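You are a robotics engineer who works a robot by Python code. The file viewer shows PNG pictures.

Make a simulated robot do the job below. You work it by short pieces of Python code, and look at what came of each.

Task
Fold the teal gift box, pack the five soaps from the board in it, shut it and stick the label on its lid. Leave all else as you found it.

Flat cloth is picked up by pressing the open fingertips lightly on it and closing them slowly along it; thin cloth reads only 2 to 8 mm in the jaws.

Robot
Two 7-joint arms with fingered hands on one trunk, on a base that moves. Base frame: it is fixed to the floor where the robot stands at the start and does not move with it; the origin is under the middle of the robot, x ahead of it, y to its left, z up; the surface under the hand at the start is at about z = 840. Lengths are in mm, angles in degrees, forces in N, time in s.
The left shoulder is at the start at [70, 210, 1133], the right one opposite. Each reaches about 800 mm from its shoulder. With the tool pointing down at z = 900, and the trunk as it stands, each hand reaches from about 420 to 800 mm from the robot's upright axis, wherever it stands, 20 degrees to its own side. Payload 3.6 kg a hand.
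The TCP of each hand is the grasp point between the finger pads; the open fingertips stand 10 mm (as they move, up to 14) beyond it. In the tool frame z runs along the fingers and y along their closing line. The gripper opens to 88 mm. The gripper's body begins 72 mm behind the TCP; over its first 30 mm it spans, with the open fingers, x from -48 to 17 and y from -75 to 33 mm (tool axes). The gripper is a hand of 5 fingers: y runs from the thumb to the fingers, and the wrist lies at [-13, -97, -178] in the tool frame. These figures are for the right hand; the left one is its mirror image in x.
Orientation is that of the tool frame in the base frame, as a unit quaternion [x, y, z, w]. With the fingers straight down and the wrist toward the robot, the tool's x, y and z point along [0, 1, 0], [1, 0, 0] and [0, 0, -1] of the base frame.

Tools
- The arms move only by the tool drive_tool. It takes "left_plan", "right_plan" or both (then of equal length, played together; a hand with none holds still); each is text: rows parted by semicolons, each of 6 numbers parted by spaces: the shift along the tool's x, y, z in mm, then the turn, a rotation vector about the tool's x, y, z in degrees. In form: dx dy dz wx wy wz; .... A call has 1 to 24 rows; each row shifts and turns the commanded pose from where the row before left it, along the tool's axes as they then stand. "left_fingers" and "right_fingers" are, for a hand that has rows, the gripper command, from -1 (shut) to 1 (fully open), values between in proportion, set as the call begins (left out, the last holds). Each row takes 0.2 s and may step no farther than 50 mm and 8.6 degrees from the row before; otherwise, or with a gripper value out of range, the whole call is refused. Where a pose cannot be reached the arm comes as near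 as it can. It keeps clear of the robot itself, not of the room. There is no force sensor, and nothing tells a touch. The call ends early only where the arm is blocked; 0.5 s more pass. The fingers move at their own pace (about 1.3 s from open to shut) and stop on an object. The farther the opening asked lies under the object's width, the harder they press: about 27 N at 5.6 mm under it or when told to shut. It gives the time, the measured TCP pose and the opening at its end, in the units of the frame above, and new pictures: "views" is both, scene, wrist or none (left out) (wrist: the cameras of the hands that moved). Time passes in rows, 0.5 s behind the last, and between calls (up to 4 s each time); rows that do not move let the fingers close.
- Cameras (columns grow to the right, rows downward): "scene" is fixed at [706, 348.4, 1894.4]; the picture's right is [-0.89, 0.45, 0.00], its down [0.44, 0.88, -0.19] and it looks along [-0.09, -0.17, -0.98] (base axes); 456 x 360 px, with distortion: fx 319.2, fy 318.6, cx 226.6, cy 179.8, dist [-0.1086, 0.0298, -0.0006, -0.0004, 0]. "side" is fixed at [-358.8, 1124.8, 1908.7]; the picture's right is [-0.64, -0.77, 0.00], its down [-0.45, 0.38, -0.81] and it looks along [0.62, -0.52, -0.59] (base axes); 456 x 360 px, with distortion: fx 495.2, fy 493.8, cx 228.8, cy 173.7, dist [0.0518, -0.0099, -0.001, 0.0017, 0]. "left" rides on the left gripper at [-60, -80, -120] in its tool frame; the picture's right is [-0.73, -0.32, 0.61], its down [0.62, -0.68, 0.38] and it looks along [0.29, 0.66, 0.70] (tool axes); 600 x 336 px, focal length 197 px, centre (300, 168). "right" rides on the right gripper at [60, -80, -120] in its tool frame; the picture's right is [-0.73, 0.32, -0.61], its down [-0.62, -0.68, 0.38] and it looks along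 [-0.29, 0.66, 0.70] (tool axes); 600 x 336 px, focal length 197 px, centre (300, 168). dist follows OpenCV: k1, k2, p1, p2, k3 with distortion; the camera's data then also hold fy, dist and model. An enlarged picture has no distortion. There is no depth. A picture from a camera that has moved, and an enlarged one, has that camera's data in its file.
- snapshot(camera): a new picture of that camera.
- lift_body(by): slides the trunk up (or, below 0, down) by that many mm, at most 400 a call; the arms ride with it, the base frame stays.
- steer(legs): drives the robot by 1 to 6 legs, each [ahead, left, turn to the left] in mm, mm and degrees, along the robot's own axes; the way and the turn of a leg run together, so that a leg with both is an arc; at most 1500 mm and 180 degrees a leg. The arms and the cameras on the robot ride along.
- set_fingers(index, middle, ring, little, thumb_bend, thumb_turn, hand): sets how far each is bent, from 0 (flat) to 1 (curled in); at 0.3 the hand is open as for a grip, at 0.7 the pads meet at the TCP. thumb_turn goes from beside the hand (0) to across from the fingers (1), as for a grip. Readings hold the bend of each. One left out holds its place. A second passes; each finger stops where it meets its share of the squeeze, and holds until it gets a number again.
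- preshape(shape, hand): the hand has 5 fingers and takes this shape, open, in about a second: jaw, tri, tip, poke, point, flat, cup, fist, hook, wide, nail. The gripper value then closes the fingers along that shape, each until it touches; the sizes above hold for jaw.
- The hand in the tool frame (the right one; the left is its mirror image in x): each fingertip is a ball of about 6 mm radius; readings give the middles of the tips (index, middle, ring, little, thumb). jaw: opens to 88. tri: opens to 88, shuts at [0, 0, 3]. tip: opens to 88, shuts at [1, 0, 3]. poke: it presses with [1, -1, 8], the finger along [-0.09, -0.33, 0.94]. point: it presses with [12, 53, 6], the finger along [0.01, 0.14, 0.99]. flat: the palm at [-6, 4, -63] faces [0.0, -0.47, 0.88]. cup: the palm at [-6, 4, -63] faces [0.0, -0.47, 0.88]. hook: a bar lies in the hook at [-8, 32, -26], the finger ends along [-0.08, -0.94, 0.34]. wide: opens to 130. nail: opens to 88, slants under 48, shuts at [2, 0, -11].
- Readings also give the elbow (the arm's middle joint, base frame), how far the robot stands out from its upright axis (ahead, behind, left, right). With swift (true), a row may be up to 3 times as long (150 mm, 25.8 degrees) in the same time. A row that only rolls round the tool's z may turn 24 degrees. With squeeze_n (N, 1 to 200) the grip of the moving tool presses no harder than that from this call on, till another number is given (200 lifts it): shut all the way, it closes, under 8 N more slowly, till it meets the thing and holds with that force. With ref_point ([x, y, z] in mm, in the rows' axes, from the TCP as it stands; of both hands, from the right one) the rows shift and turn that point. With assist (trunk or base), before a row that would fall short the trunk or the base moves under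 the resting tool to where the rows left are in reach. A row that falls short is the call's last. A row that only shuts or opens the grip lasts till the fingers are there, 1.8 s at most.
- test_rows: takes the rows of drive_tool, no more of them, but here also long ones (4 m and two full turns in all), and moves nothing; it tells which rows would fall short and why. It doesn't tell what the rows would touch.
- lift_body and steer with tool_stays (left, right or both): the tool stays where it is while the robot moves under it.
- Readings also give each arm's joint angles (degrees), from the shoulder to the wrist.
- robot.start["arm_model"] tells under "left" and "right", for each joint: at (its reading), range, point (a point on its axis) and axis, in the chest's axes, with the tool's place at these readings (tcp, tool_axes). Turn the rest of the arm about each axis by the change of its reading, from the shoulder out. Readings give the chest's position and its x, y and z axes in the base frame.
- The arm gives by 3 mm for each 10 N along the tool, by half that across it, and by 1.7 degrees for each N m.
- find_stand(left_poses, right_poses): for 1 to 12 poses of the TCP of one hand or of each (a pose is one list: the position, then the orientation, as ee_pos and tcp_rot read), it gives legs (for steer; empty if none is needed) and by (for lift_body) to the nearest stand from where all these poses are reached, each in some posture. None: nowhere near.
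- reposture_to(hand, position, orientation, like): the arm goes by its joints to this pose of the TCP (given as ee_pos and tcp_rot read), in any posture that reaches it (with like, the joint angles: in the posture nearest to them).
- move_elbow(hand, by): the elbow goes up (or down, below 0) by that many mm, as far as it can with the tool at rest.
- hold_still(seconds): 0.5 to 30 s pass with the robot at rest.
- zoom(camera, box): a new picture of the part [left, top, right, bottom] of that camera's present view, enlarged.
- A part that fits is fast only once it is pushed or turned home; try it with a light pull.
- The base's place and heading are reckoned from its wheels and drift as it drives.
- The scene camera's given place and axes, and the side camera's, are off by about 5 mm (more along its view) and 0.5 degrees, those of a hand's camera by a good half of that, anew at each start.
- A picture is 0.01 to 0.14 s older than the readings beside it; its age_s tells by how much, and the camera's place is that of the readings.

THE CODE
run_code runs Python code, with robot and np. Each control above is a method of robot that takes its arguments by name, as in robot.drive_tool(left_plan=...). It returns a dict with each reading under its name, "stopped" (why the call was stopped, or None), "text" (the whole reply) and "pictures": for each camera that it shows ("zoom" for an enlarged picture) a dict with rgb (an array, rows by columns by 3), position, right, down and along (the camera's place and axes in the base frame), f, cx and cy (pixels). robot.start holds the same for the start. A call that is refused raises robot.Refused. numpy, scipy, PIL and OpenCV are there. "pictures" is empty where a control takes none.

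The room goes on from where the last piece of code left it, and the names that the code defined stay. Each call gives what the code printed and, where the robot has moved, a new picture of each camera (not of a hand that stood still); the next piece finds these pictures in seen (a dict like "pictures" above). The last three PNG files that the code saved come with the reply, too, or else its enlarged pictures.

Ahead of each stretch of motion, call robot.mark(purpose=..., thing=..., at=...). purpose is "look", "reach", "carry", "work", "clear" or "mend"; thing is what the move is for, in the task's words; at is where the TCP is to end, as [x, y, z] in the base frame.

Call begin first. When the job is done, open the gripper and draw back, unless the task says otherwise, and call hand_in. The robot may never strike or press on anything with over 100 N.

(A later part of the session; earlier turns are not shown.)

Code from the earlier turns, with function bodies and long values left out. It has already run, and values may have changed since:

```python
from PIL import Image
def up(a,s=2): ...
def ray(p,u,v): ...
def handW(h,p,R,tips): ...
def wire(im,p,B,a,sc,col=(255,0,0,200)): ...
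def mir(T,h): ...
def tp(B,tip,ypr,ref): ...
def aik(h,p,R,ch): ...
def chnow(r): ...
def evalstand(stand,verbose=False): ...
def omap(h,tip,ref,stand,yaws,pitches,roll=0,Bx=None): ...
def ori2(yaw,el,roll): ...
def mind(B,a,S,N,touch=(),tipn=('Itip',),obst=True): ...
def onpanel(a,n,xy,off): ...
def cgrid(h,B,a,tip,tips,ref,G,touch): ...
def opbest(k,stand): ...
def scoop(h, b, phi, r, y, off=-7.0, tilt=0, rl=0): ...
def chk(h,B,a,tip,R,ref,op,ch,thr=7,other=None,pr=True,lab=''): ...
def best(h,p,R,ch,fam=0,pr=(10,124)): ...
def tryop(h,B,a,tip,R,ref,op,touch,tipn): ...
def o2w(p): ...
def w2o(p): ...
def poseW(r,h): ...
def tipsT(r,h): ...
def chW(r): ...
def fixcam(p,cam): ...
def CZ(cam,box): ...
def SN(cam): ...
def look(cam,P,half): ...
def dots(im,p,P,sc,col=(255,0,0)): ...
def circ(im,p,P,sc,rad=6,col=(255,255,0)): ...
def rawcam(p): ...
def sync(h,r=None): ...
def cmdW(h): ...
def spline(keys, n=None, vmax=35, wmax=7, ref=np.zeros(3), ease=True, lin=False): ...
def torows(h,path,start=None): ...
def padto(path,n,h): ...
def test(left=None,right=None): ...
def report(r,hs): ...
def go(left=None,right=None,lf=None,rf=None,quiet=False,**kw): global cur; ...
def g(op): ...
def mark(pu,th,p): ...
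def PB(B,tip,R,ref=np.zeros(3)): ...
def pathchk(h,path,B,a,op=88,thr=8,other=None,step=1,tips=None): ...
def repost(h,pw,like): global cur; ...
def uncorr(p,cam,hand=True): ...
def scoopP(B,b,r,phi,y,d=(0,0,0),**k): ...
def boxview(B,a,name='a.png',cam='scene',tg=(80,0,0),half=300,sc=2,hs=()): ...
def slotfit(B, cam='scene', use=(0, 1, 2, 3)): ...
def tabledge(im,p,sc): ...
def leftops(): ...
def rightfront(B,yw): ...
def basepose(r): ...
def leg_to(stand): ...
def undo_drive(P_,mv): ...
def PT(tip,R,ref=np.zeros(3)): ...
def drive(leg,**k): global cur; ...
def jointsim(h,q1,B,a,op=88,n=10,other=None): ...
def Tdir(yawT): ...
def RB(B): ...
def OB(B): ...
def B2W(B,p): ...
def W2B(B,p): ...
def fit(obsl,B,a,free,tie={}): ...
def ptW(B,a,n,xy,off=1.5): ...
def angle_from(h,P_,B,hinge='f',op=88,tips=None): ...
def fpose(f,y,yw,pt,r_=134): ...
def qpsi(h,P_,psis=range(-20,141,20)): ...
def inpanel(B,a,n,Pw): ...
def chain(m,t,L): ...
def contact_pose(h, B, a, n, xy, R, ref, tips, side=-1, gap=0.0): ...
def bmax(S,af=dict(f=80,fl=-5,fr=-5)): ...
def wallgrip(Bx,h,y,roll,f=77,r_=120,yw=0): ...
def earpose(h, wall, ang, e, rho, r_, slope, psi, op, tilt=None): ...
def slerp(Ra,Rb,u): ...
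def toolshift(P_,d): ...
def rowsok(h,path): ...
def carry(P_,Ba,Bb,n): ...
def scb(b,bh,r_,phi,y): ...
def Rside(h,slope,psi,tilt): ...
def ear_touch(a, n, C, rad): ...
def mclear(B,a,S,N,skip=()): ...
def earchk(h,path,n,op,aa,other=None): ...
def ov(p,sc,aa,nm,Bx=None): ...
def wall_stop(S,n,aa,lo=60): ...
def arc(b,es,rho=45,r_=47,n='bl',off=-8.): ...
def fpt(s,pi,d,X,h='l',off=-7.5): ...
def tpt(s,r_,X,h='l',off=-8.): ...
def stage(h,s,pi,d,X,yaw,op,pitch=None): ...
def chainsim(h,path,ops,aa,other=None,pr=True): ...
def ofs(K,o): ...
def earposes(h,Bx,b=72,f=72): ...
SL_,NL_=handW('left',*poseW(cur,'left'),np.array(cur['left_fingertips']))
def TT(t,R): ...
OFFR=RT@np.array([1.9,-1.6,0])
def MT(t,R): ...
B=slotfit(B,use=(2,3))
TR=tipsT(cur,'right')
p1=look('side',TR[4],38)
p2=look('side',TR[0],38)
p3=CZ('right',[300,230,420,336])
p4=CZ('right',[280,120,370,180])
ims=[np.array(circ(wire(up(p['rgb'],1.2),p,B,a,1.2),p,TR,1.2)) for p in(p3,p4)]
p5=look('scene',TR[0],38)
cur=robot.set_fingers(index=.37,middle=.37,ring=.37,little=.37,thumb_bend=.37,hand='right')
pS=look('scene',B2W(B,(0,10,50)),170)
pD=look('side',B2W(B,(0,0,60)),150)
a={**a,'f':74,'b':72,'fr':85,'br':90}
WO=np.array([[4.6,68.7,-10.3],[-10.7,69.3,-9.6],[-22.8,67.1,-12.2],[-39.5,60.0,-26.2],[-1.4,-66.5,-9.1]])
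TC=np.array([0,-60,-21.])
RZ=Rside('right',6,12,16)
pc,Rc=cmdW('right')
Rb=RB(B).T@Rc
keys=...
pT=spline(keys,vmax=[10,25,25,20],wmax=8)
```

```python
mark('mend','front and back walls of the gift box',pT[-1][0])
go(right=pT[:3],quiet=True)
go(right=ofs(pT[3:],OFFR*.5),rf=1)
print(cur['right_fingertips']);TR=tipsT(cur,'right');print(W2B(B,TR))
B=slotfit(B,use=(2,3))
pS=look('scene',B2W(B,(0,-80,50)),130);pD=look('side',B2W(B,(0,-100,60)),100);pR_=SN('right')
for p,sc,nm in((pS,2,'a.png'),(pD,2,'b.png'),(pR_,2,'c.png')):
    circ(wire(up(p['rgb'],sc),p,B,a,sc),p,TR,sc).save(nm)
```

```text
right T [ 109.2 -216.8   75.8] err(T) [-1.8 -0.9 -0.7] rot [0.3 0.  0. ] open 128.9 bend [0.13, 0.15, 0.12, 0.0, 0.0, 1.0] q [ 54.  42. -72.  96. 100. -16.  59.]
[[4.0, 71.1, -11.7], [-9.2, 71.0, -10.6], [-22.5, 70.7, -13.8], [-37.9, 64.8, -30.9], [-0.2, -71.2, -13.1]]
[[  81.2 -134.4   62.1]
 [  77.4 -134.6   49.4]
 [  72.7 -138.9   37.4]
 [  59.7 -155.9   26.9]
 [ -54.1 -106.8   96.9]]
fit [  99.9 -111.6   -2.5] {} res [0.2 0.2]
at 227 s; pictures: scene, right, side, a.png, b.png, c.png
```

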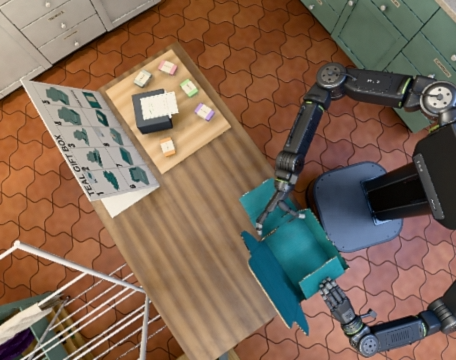

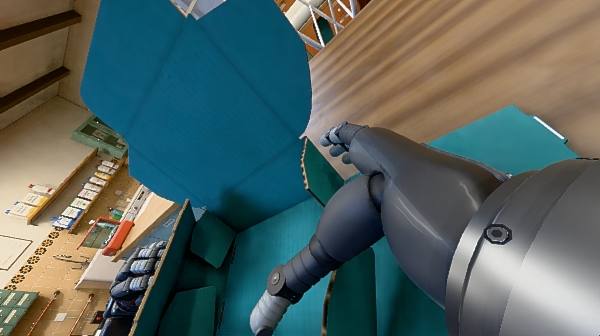

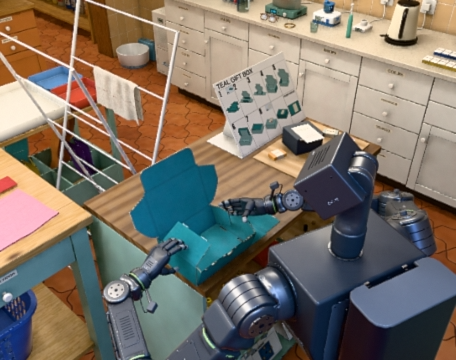

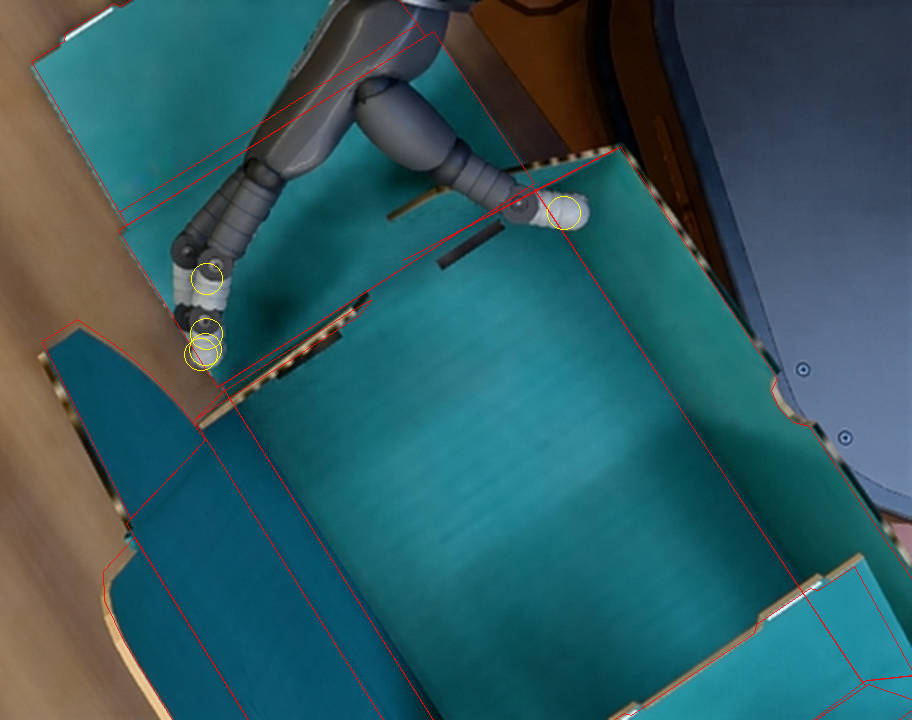

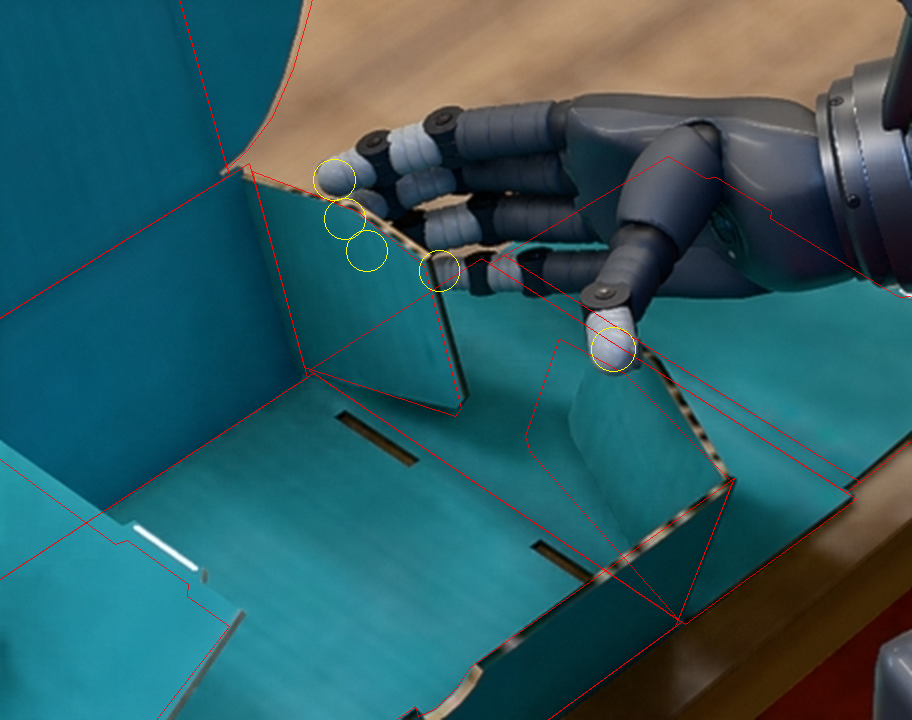

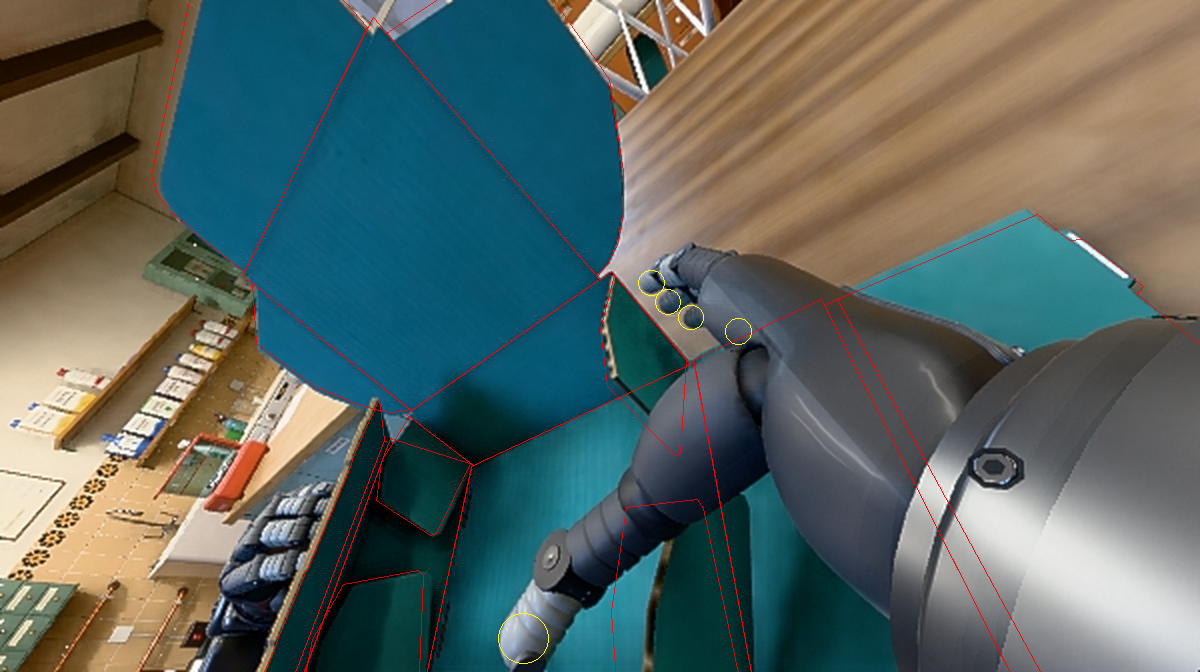

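```python
pw,Rw=poseW(cur,'right')
for nm,u,v in(('tip',(563,213),(613,348)),('IP',(519,208),(607,307)),('MP',(452,160),(637,243)),('base',(382,95),(700,135))):
    o1,d1=ray(pS,u[0]/2,u[1]/2);o2,d2=ray(pD,v[0]/2,v[1]/2)
    A=np.array([np.eye(3)-np.outer(d,d)/d.dot(d) for d in(d1,d2)]);X=np.linalg.solve(A.sum(0),A[0]@o1+A[1]@o2)
    print(nm,W2B(B,X).round(1),((X-pw)@Rw).round(1))
obs=[(pS,2,'fr',(-127.5,-180.5,0),(389,218)),(pS,2,'f',(-145.5,-111,0),(622,146)),(pD,2,'f',(-145.5,-111,0),(731,481)),(pD,2,'fr',(-140,-156,0),(668,376)),
(pS,2,'b',(146,-111,0),(199,427)),(pD,2,'b',(146,-111,0),(242,168)),(pD,2,'br',(127.5,-180.5,0),(433,261)),(pS,2,'br',(127.5,-180.5,0),(355,312))]
_,a=fit(obs,B,{**a,'fr':68},['f','fr','b','br'])
print(W2B(B,tipsT(cur,'left')))
pS=look('scene',B2W(B,(0,90,50)),120);pD=look('side',B2W(B,(0,100,50)),120)
ov(pS,2,a,'a.png');ov(pD,2,a,'b.png')
```

```text
tip [ -54.9 -103.8   97.1] [  0.2 -70.9 -13.2]
IP [ -42.5 -114.    97.8] [  3.4 -57.4 -21.3]
MP [ -30.7 -140.2   98. ] [  4.4 -41.2 -45.1]
base [ -20.6 -174.3  110.7] [ 16.  -28.5 -78.7]
fit [  99.9 -111.6   -2.5] {'f': 78.1, 'fr': 71.2, 'b': 71.7, 'br': 87.9} res [14.5  5.1  4.8  8.7  2.8  2.5  0.8  0.6]
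[[-14.   92.3  95.9]
 [ -0.5  91.3  95.4]
 [ 13.5  96.9  96.1]
 [ 26.5 105.  104.9]
 [-10.9 126.8  32.6]]
at 227 s; pictures: a.png, b.png
```

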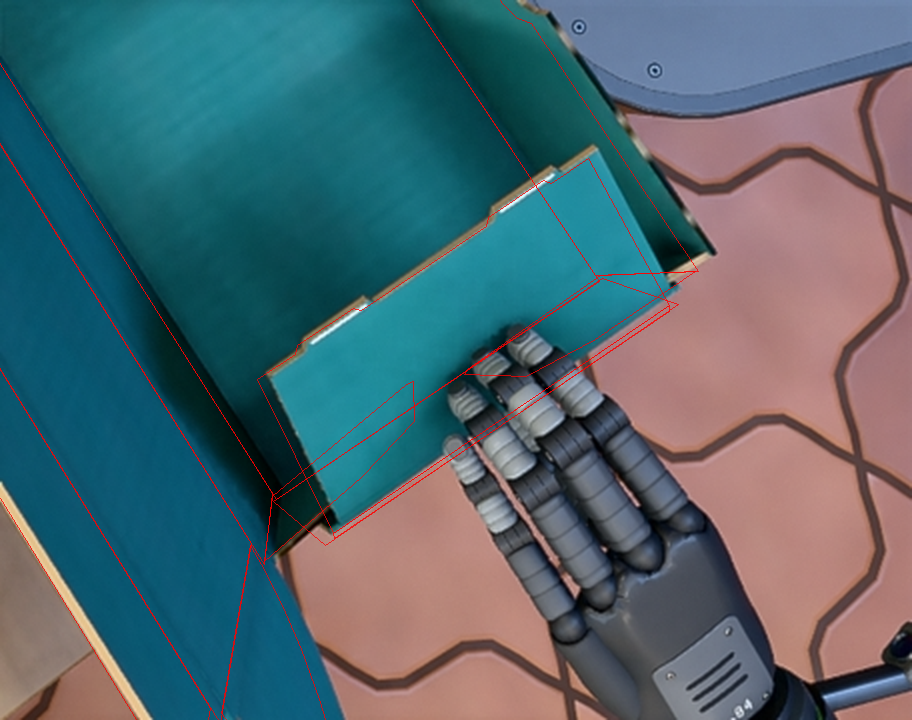

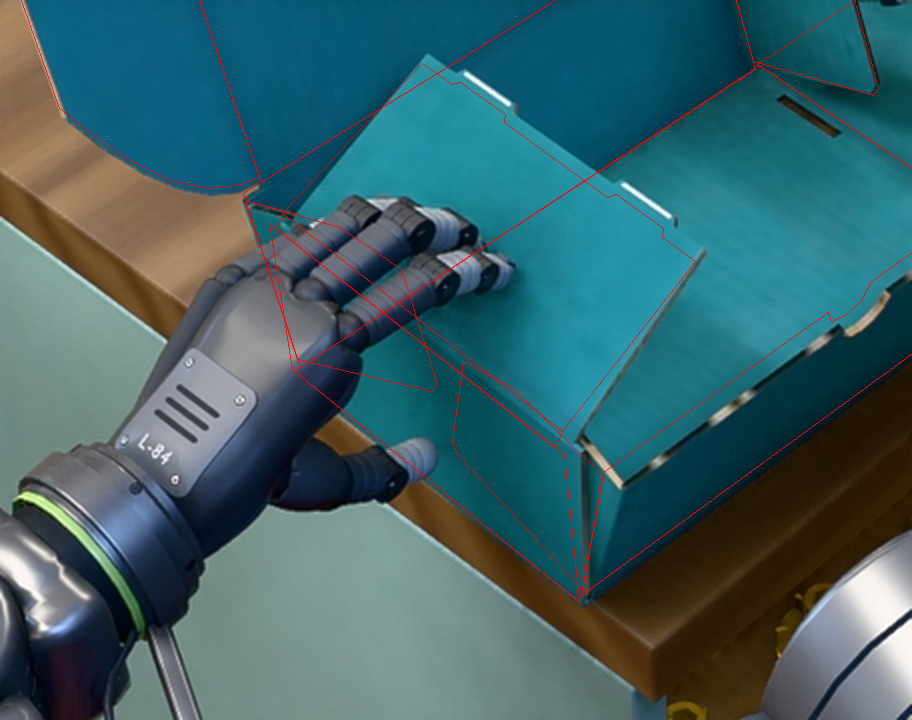

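```python
pS2=look('scene',B2W(B,(0,-80,50)),130);pD2=look('side',B2W(B,(0,-100,60)),100)
Bs=B.copy()
# right-end pictures were re-taken with the same framing as before
obs=[(pS,2,'il',(-68.5,261,-1.5),(598,150)),(pS,2,'il',(68.5,261,-1.5),(270,378)),(pD,2,'il',(-68.5,261,-1.5),(704,250)),(pD,2,'il',(68.5,261,-1.5),(428,54)),
(pS,2,'sl',(-75.5,185.5,-1.5),(679,289)),(pS,2,'sl',(75.5,185.5,-1.5),(333,531)),(pS,2,'f',(-145.5,111,0),(713,253)),(pD,2,'f',(-145.5,111,0),(622,487)),
(pS,2,'b',(146,111,0),(273,558)),(pD,2,'b',(146,111,0),(245,197)),
(pS2,2,'base',(-39.3,-107.1),(472,246)),(pS2,2,'ir',(68.5,-261),(33,64)),(pD2,2,'base',(39.3,-107.1),(377,437)),(pD2,2,'base',(-39.3,-107.1),(573,568)),
(pS2,2,'f',(-145.5,-111,0),(622,146)),(pD2,2,'f',(-145.5,-111,0),(731,481)),(pS2,2,'b',(146,-111,0),(199,427)),(pD2,2,'br',(127.5,-180.5,0),(433,261)),
(pS2,2,'fr',(-81,-180.5,0),(389,218))]
B,a=fit(obs,B,{**a,'fr':68,'f':73},['X','Y','yaw','sl','pl','f','fr','b','br'],tie={'il':'pl'})
a['l']=1;a['fl']=90
ov(pS2,2,a,'a.png');ov(pD2,2,a,'b.png');ov(pS,2,a,'c.png')
print(W2B(B,tipsT(cur,'left')),W2B(B,tipsT(cur,'right')))
```

```text
fit [  97.8 -110.9   -1.8] {'sl': 92.1, 'pl': 28.6, 'f': 74.3, 'fr': 70.5, 'b': 71.5, 'br': 86.6} res [0.1 0.5 0.6 0.4 0.4 1.5 1.5 0.1 1.9 1.4 0.6 0.7 1.  1.5 0.5 1.8 0.9 0.1 0.5]
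[[-10.7  91.8  95.9]
 [  2.7  90.6  95.4]
 [ 16.8  96.   96.1]
 [ 29.9 104.  104.9]
 [ -7.2 126.3  32.6]] [[  80.9 -131.2   62.1]
 [  77.1 -131.4   49.4]
 [  72.4 -135.7   37.4]
 [  59.4 -152.7   26.9]
 [ -54.4 -103.7   96.9]]
at 227 s; pictures: a.png, b.png, c.png
```

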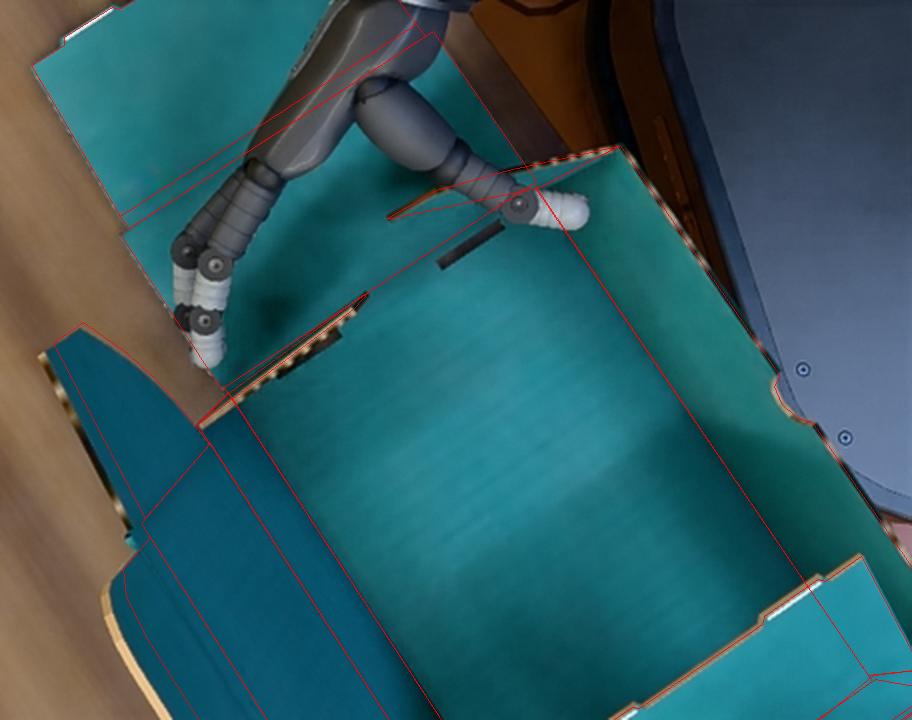

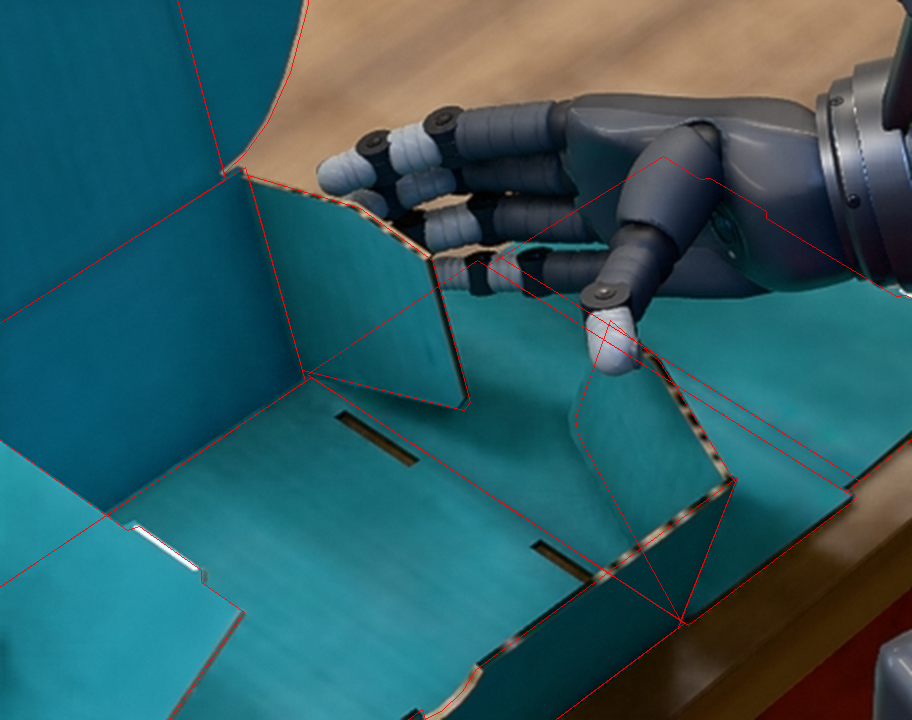

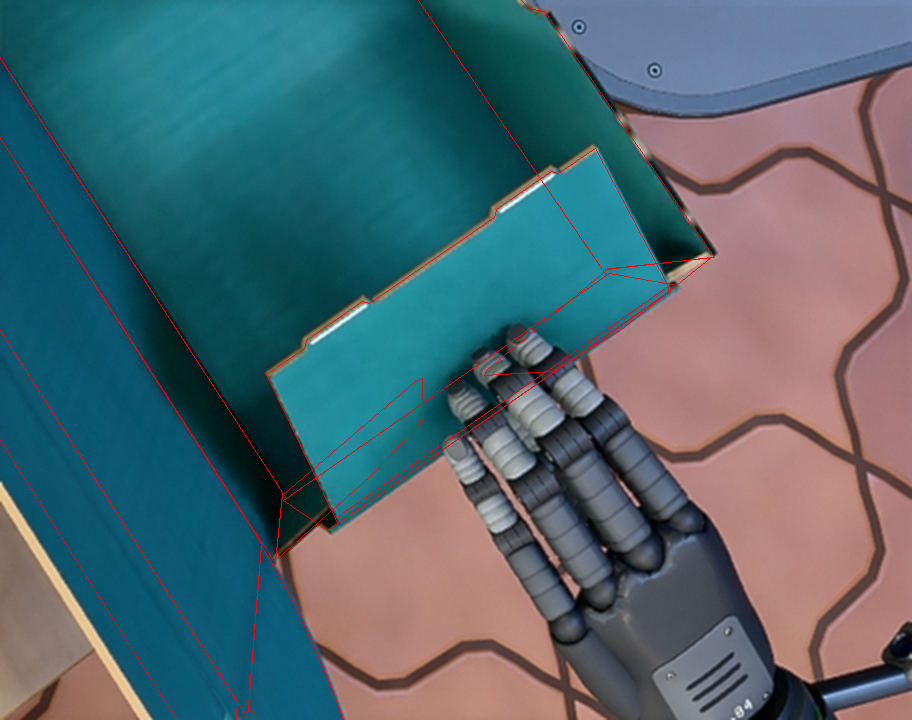

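```python
WT=np.array(cur['right_fingertips']);TW=WT[4]
RZ7=Rside('right',7,-3,3)
def thumbW(P_,tips):
    p,R=P_;c=np.array([tips[4],[3.4,-57.4,-21.3],[4.4,-41.2,-45.1],[10,-28,-78]]);S=[]
    for (A,Bq,r1,r2) in((c[0],c[1],6.5,7.5),(c[1],c[2],7.5,8),(c[2],c[3],9,12)):
        for s in np.linspace(0,1,4):S.append(np.r_[p+R@(A*(1-s)+Bq*s),r1+(r2-r1)*s])
    return np.array(S),['T%d'%i for i in range(12)]
def tp(f,e,rho=52,r_=50,off=-7.): return onpanel({'f':f,'fr':e},'fr',(-74-r_,-111-rho),off)
print(tp(74.3,70.5),tp(79,82),tp(84,97),tp(88,97))
pc,Rc=cmdW('right');Rb=RB(B).T@Rc
keys=[(pc,Rc)]+ofs([PB(B,(-49,-132,94),slerp(Rb,RZ7,.3),TW),PB(B,(-47,-149,76),slerp(Rb,RZ7,.7),TW),PB(B,tp(74.3,62),RZ7,TW),PB(B,tp(74.5,72),RZ7,TW),PB(B,tp(78,84),RZ7,TW),PB(B,tp(82,98),RZ7,TW)],OFFR)
pT=spline(keys,vmax=[18,16,14,9,9,9],ref=TW)
for P_ in pT:
    P2=(P_[0]-OFFR,P_[1]);S,N=handW('right',*P2,WT);m=[not n.startswith('T') for n in N];St,Nt=thumbW(P2,WT)
    print(W2B(B,P2[0]+WT[[4,0]]@P2[1].T).round().tolist(),mclear(B,a,S[m],list(np.array(N)[m]))[:2],mclear(B,a,St,Nt)[:2])
r=test(right=pT)
```

```text
[ -42.6 -135.    62.3] [ -33.9 -125.2   60.2] [ -27.  -111.6   56.7] [ -23.3 -111.6   53.3]
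[[-52.0, -116.0, 97.0], [85.0, -140.0, 66.0]] [(17.9, 'gr:Itip'), (20.9, 'br:Itip')] [(13.6, 'fr:T1'), (41.8, 'f:T0')]
[[-49.0, -131.0, 94.0], [90.0, -148.0, 68.0]] [(19.1, 'gr:Itip'), (22.8, 'sr:Ltip')] [(10.5, 'fr:T0'), (46.2, 'f:T0')]
[[-47.0, -145.0, 85.0], [93.0, -153.0, 66.0]] [(20.0, 'sr:Ltip'), (20.9, 'pr:Lmid')] [(11.5, 'fr:T0'), (50.9, 'f:T0')]
[[-47.0, -148.0, 70.0], [95.0, -145.0, 61.0]] [(14.3, 'sr:Lmid'), (14.9, 'pr:Lmid')] [(11.6, 'fr:T0'), (49.7, 'f:T0')]
[[-46.0, -139.0, 61.0], [96.0, -130.0, 58.0]] [(10.7, 'ir:palm'), (10.9, 'sr:Lprox')] [(4.3, 'fr:T0'), (43.9, 'f:T0')]
[[-40.0, -131.0, 62.0], [102.0, -122.0, 59.0]] [(6.4, 'b:Itip'), (6.4, 'br:Itip')] [(-5.1, 'fr:T0'), (41.8, 'br:T5')]
[[-35.0, -124.0, 61.0], [107.0, -115.0, 58.0]] [(6.0, 'b:Itip'), (6.0, 'br:Itip')] [(-4.7, 'fr:T3'), (33.3, 'br:T5')]
[[-31.0, -117.0, 60.0], [111.0, -108.0, 56.0]] [(5.6, 'b:Imid'), (5.6, 'br:Imid')] [(2.8, 'fr:T3'), (26.3, 'br:T6')]
[[-29.0, -111.0, 58.0], [113.0, -101.0, 55.0]] [(2.7, 'b:Imid'), (2.7, 'br:Imid')] [(7.5, 'fr:T5'), (20.0, 'br:T6')]
every row is in reach
right fingertips at the last pose, as now bent (base frame): [[634.0, 412.0, 895.0], [633.0, 412.0, 881.0], [633.0, 407.0, 867.0], [630.0, 387.0, 855.0], [494.0, 387.0, 897.0]]
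at 227 s; pictures: scene, side
```

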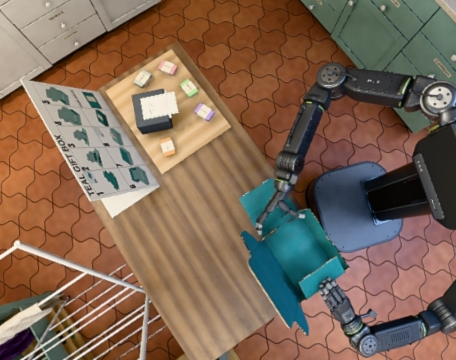

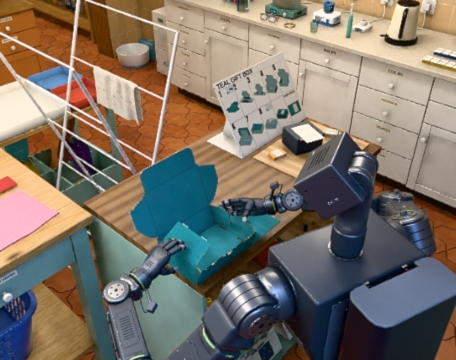

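```python
keys=[(pc,Rc)]+ofs([PB(B,(-49,-132,94),slerp(Rb,RZ7,.3),TW),PB(B,(-47,-149,76),slerp(Rb,RZ7,.7),TW),PB(B,tp(74.3,62),RZ7,TW),PB(B,tp(74.5,73),RZ7,TW),PB(B,tp(78,85),RZ7,TW),PB(B,tp(83,95),RZ7,TW),PB(B,tp(88,99)+[0,0,-1],RZ7,TW)],OFFR)
pT=spline(keys,vmax=[18,16,14,8,8,7,6],ref=TW)
S,N=handW('right',*pT[-1],WT);print(mclear(B,{**a,'f':88,'fr':99},S,N)[:5])
mark('work','front and back walls of the gift box',pT[-1][0])
go(right=pT)
TR=tipsT(cur,'right');print(W2B(B,TR))
a={**a,'f':88,'fr':99}
pS=look('scene',B2W(B,(0,0,50)),170);pD=look('side',B2W(B,(0,0,60)),150)
ov(pS,2,a,'a.png');ov(pD,2,a,'b.png')
```

```text
[(0.3, 'fr:Ttip'), (1.6, 'sr:palm'), (3.3, 'ir:wrist'), (3.9, 'table:Ltip'), (6.1, 'pr:palm')]
right T [ 142.5 -208.2   45.3] err(T) [-1.1 -1.2 -1.9] rot [ 0.2  0.1 -0.1] open 128.9 bend [0.13, 0.15, 0.12, 0.0, 0.0, 1.0] q [ 43.  21. -46.  66. 124. -46.   3.]
[[ 119.5 -103.4   46.8]
 [ 118.8 -103.9   33.6]
 [ 118.  -108.6   20.8]
 [ 112.4 -127.7    7.8]
 [ -22.5 -112.4   50.3]]
at 231 s; pictures: scene, right, side, a.png, b.png
```

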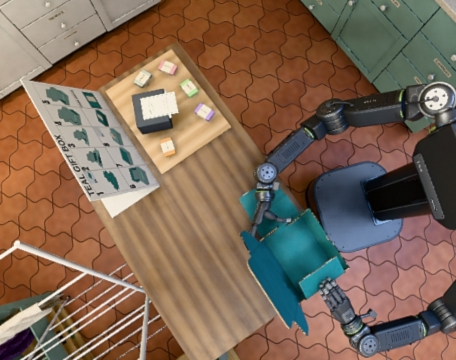

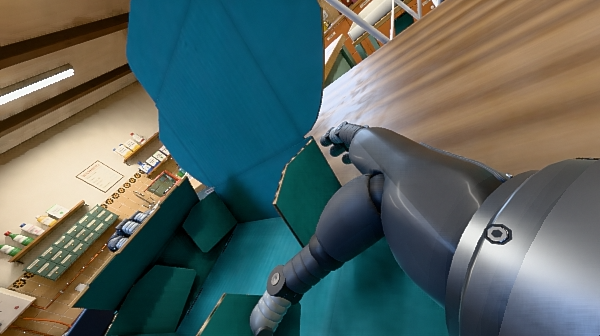

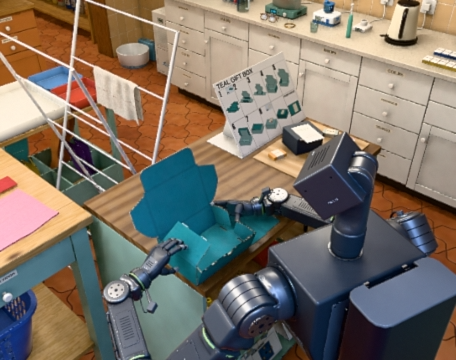

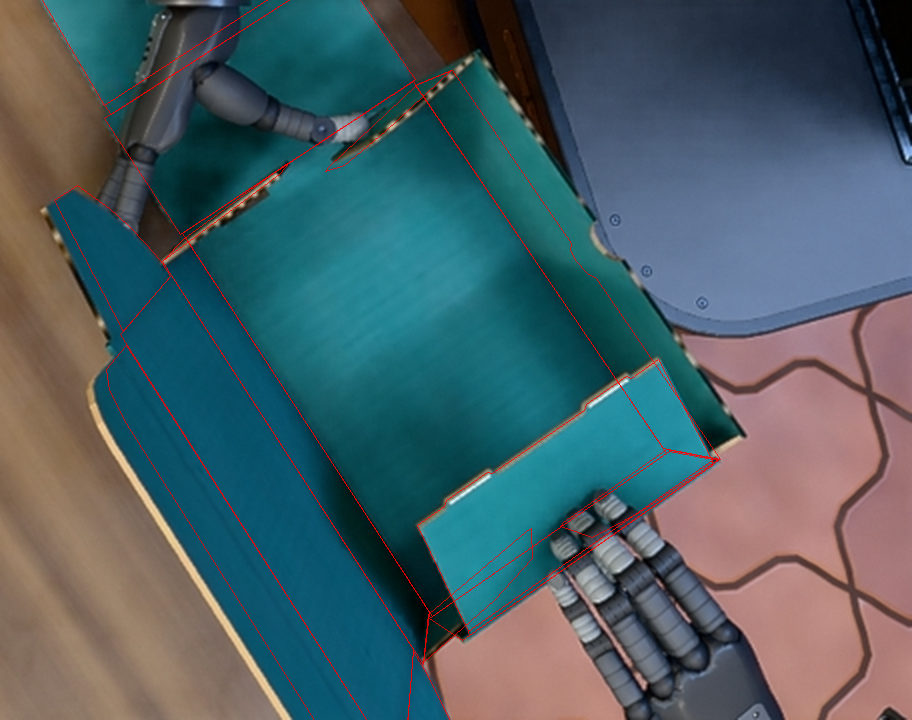

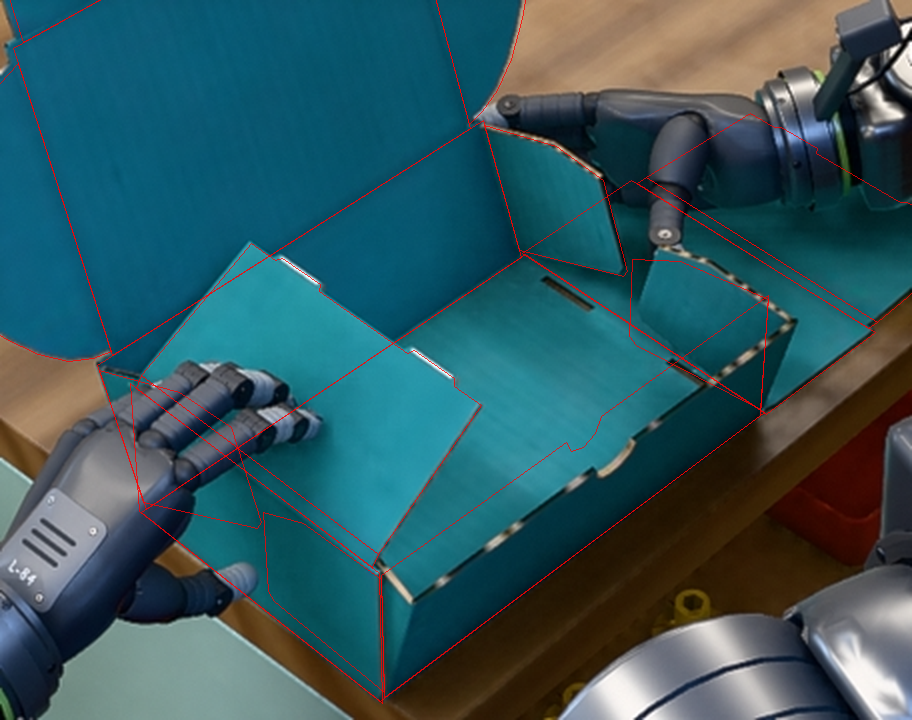

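```python
a={**a,'f':74.3,'fr':78}
TM=np.array([1.6,-64,-17.])
RH=Rside('right',7,22,10)
pc,Rc=cmdW('right');Rb=RB(B).T@Rc
keys=[(pc,Rc)]+ofs([PB(B,(-20,-132,60),slerp(Rb,RH,.2),TM),PB(B,(-36,-136,86),slerp(Rb,RH,.6),TM),PB(B,(-52,-120,91),RH,TM)],OFFR)
pT=spline(keys,vmax=[12,14,12],ref=TM)
for P_ in pT:
    P2=(P_[0]-OFFR,P_[1]);S,N=handW('right',*P2,WT);m=[not n.startswith('T') for n in N];St,Nt=thumbW(P2,WT)
    print(W2B(B,P2[0]+WT[[4,0]]@P2[1].T).round().tolist(),mclear(B,a,S[m],list(np.array(N)[m]))[:2],mclear(B,a,St,Nt)[:2])
r=test(right=pT);assert 'every row' in r['text']
mark('mend','front and back walls of the gift box',pT[-1][0])
go(right=pT)
cur=robot.set_fingers(index=.02,middle=.04,ring=.02,little=.0,hand='right');print(cur['right_fingertips'])
TR=tipsT(cur,'right');print(W2B(B,TR))
pS=look('scene',B2W(B,(0,-90,60)),110);pD=look('side',B2W(B,(0,-100,60)),100);pR_=SN('right')
for p,sc,nm in((pS,2,'a.png'),(pD,2,'b.png'),(pR_,2,'c.png')):
    circ(wire(up(p['rgb'],sc),p,B,a,sc),p,TR,sc).save(nm)
```

```text
[[-25.0, -121.0, 54.0], [117.0, -117.0, 49.0]] [(2.8, 'sr:palm'), (3.0, 'pr:palm')] [(-7.0, 'fr:T1'), (23.0, 'br:T5')]
[[-28.0, -129.0, 59.0], [114.0, -133.0, 52.0]] [(7.1, 'ir:palm'), (7.2, 'sr:Lprox')] [(-3.3, 'fr:T0'), (30.9, 'br:T3')]
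[[-34.0, -131.0, 74.0], [107.0, -147.0, 63.0]] [(18.2, 'sr:Lmid'), (18.5, 'pr:Lprox')] [(-0.3, 'fr:T0'), (42.5, 'br:T3')]
[[-43.0, -131.0, 85.0], [95.0, -160.0, 71.0]] [(23.0, 'gr:Itip'), (25.2, 'sr:Ltip')] [(5.1, 'fr:T0'), (47.8, 'f:T0')]
[[-51.0, -124.0, 88.0], [84.0, -165.0, 72.0]] [(26.2, 'pr:Ltip'), (26.2, 'sr:Ltip')] [(4.2, 'fr:T0'), (40.0, 'f:T0')]
[[-58.0, -114.0, 90.0], [74.0, -165.0, 71.0]] [(25.5, 'pr:Ltip'), (25.5, 'sr:Ltip')] [(6.1, 'fr:T2'), (32.7, 'f:T0')]
every row is in reach
right fingertips at the last pose, as now bent (base frame): [[602.0, 344.0, 911.0], [599.0, 343.0, 897.0], [596.0, 338.0, 884.0], [583.0, 322.0, 873.0], [466.0, 381.0, 929.0]]
right T [ 106.4 -240.6   74.5] err(T) [-1.2  0.7 -1.5] rot [-0.1 -0.1 -0.2] open 128.9 bend [0.13, 0.15, 0.12, 0.0, 0.0, 1.0] q [  77.   46. -106.  102.  128.   14.   42.]
[[10.0, 79.7, -19.5], [-8.9, 79.3, -8.2], [-27.3, 80.9, -18.0], [-44.5, 64.1, -29.3], [-0.2, -71.2, -13.1]]
[[  80.7 -176.3   75.1]
 [  80.2 -167.9   54.7]
 [  74.2 -179.6   38.4]
 [  51.3 -185.6   26.5]
 [ -56.9 -114.6   88.1]]
at 235 s; pictures: scene, right, side, a.png, b.png, c.png
```

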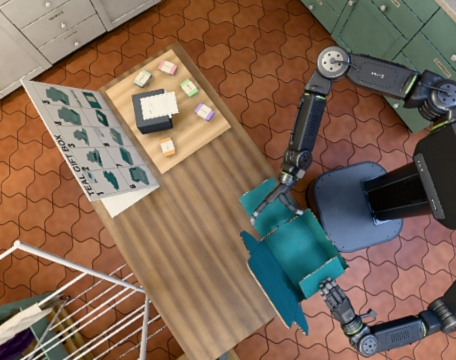

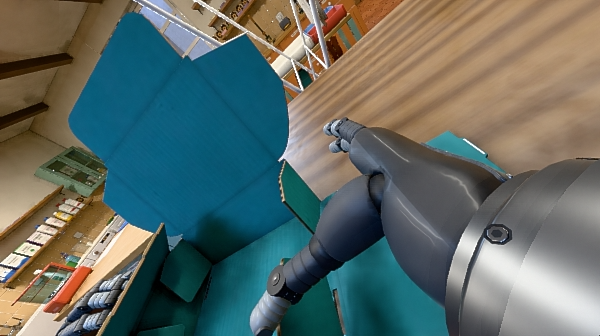

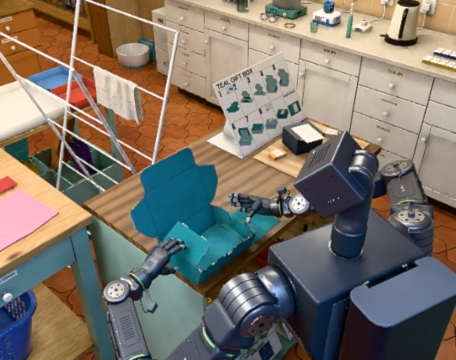

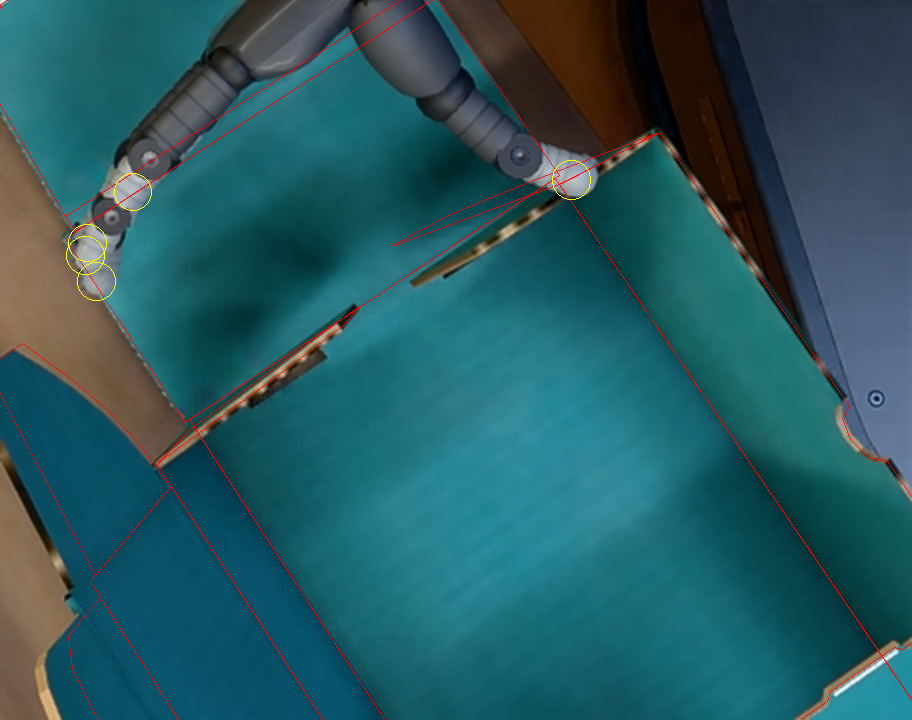

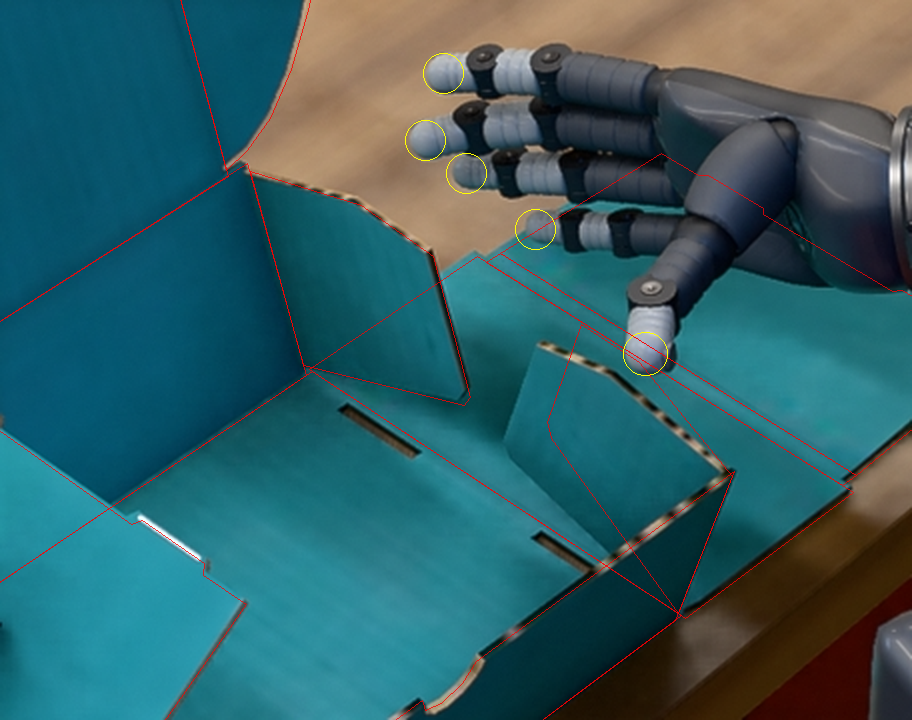

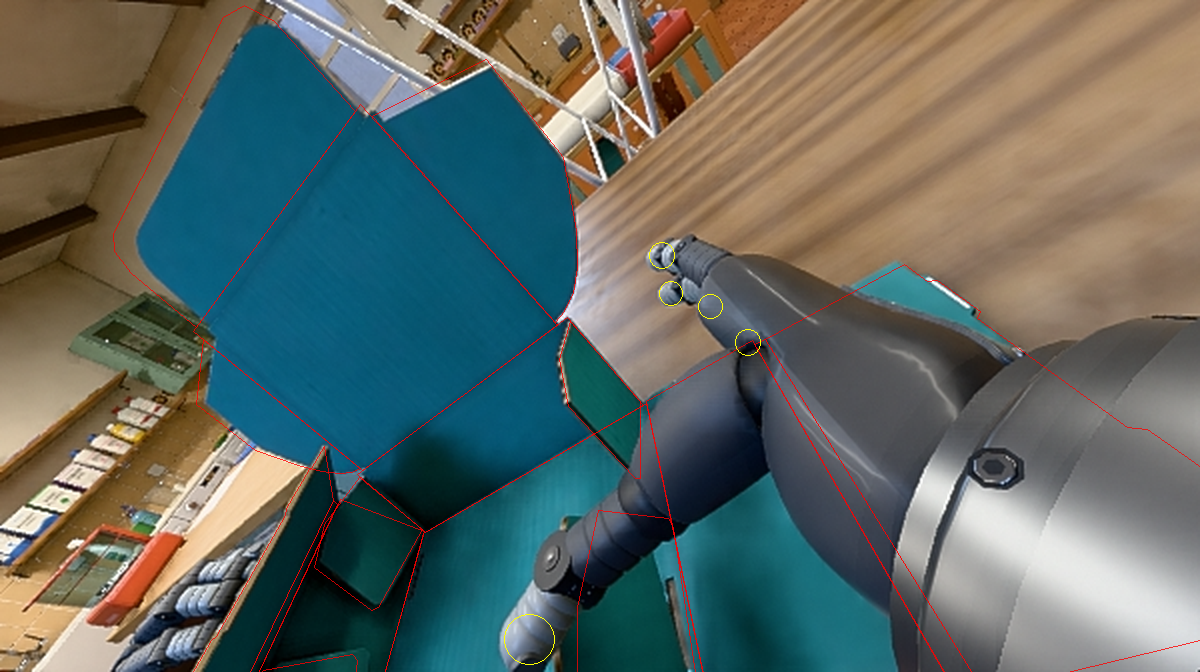

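```python
a={**a,'fr':90}
WT2=np.array(cur['right_fingertips'])
def ec(f,rho=40): return onpanel({'f':f,'fr':90},'fr',(-74-(69.3-.073*rho),-111-rho),0)
print(ec(74.3),ec(81),ec(88))
pc,Rc=cmdW('right')
K=[PB(B,ec(74.3)+[0,0,11],Rside('right',7,16,10),TM),PB(B,ec(74.3)+[0,0,3.5],Rside('right',7,13,10),TM),PB(B,ec(81)+[0,0,3],Rside('right',7,7,9.5),TM),PB(B,ec(88)+[0.5,0,3],Rside('right',7,0,9),TM)]
pT=spline([(pc,Rc)]+ofs(K,OFFR),vmax=[5,4,4.5,4.5],ref=TM)
for P_ in pT:
    P2=(P_[0]-OFFR,P_[1]);S,N=handW('right',*P2,WT2);m=[not n.startswith('T') for n in N]
    print(W2B(B,P2[0]+np.array([TM,WT2[1]])@P2[1].T).round().tolist(),mclear(B,a,S[m],list(np.array(N)[m]))[:3])
p0,R0=cmdW('left');pL=[(p0+RB(B)@[0,y,z],R0) for y,z in((2.5,.3),(5,.5),(6.5,.5))]
r=test(left=padto(pL,len(pT),'left'),right=pT);assert 'every row' in r['text']
mark('work','front and back walls of the gift box',pT[-1][0])
go(left=pL,right=pT)
TR=tipsT(cur,'right');print(W2B(B,TR),W2B(B,tipsT(cur,'left')))
a={**a,'f':88,'sl':87}
pS=look('scene',B2W(B,(0,0,50)),170);pD=look('side',B2W(B,(0,0,60)),150)
ov(pS,2,a,'a.png');ov(pD,2,a,'b.png')
```

```text
[ -53.5 -111.    76.2] [ -44.9 -111.    73.3] [ -36.3 -111.    69.2]
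[[-53.0, -115.0, 90.0], [81.0, -156.0, 55.0]] [(17.5, 'sr:Ltip'), (19.8, 'pr:Ltip'), (20.5, 'table:Ltip')]
[[-53.0, -111.0, 88.0], [82.0, -146.0, 53.0]] [(15.2, 'sr:Ltip'), (18.2, 'table:Ltip'), (21.7, 'pr:Lmid')]
[[-53.0, -111.0, 85.0], [83.0, -141.0, 49.0]] [(11.8, 'sr:Ltip'), (14.8, 'table:Ltip'), (20.7, 'pr:Lprox')]
[[-53.0, -111.0, 81.0], [83.0, -137.0, 45.0]] [(7.1, 'sr:Ltip'), (10.1, 'table:Ltip'), (17.6, 'pr:Lprox')]
[[-52.0, -111.0, 78.0], [86.0, -132.0, 43.0]] [(4.8, 'sr:Ltip'), (7.8, 'table:Ltip'), (12.9, 'br:Mtip')]
[[-47.0, -111.0, 77.0], [92.0, -124.0, 42.0]] [(3.5, 'sr:Ltip'), (6.1, 'b:Mtip'), (6.1, 'br:Mtip')]
[[-42.0, -111.0, 75.0], [97.0, -116.0, 41.0]] [(2.1, 'sr:Ltip'), (3.6, 'b:Mtip'), (3.6, 'br:Mtip')]
[[-39.0, -111.0, 74.0], [101.0, -110.0, 39.0]] [(1.7, 'sr:Ltip'), (3.1, 'b:Mmid'), (3.1, 'br:Mmid')]
[[-36.0, -111.0, 72.0], [104.0, -104.0, 38.0]] [(1.6, 'b:Imid'), (1.6, 'br:Imid'), (1.6, 'sr:Lmid')]
every row is in reach
left fingertips at the last pose, as now bent (base frame): [[486.0, 598.0, 937.0], [500.0, 601.0, 936.0], [513.0, 606.0, 938.0], [525.0, 616.0, 946.0], [486.0, 634.0, 874.0]]
right fingertips at the last pose, as now bent (base frame): [[629.0, 401.0, 897.0], [625.0, 409.0, 877.0], [625.0, 397.0, 861.0], [608.0, 381.0, 847.0], [479.0, 389.0, 910.0]]
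left T [94.1  7.  67.1] err(T) [ 2.1 -2.4  0.5] rot [ 0.  -0.   0.2] open 60.4 bend [0.43, 0.44, 0.44, 0.43, 0.42, 0.99] q [  2.  40.  -1.  97. 136. -65. -86.]
right T [ 121.6 -206.5   56.3] err(T) [-1.9  1.1 -2.3] rot [-0.1  0.4 -0. ] open 135.7 bend [0.03, 0.04, 0.01, 0.0, 0.0, 1.0] q [ 44.  30. -54.  79. 122. -36.  18.]
[[ 107.5 -113.    55.3]
 [ 109.2 -108.6   34.1]
 [ 101.7 -117.1   18.6]
 [  84.1 -132.1    5.5]
 [ -42.6 -107.6   72.5]] [[-11.1  97.7  97.2]
 [  1.8  98.1  96. ]
 [ 16.4 101.9  97.4]
 [ 29.5 109.9 106.2]
 [ -7.7 132.1  33.9]]
at 238 s; pictures: scene, right, left, side, a.png, b.png
```

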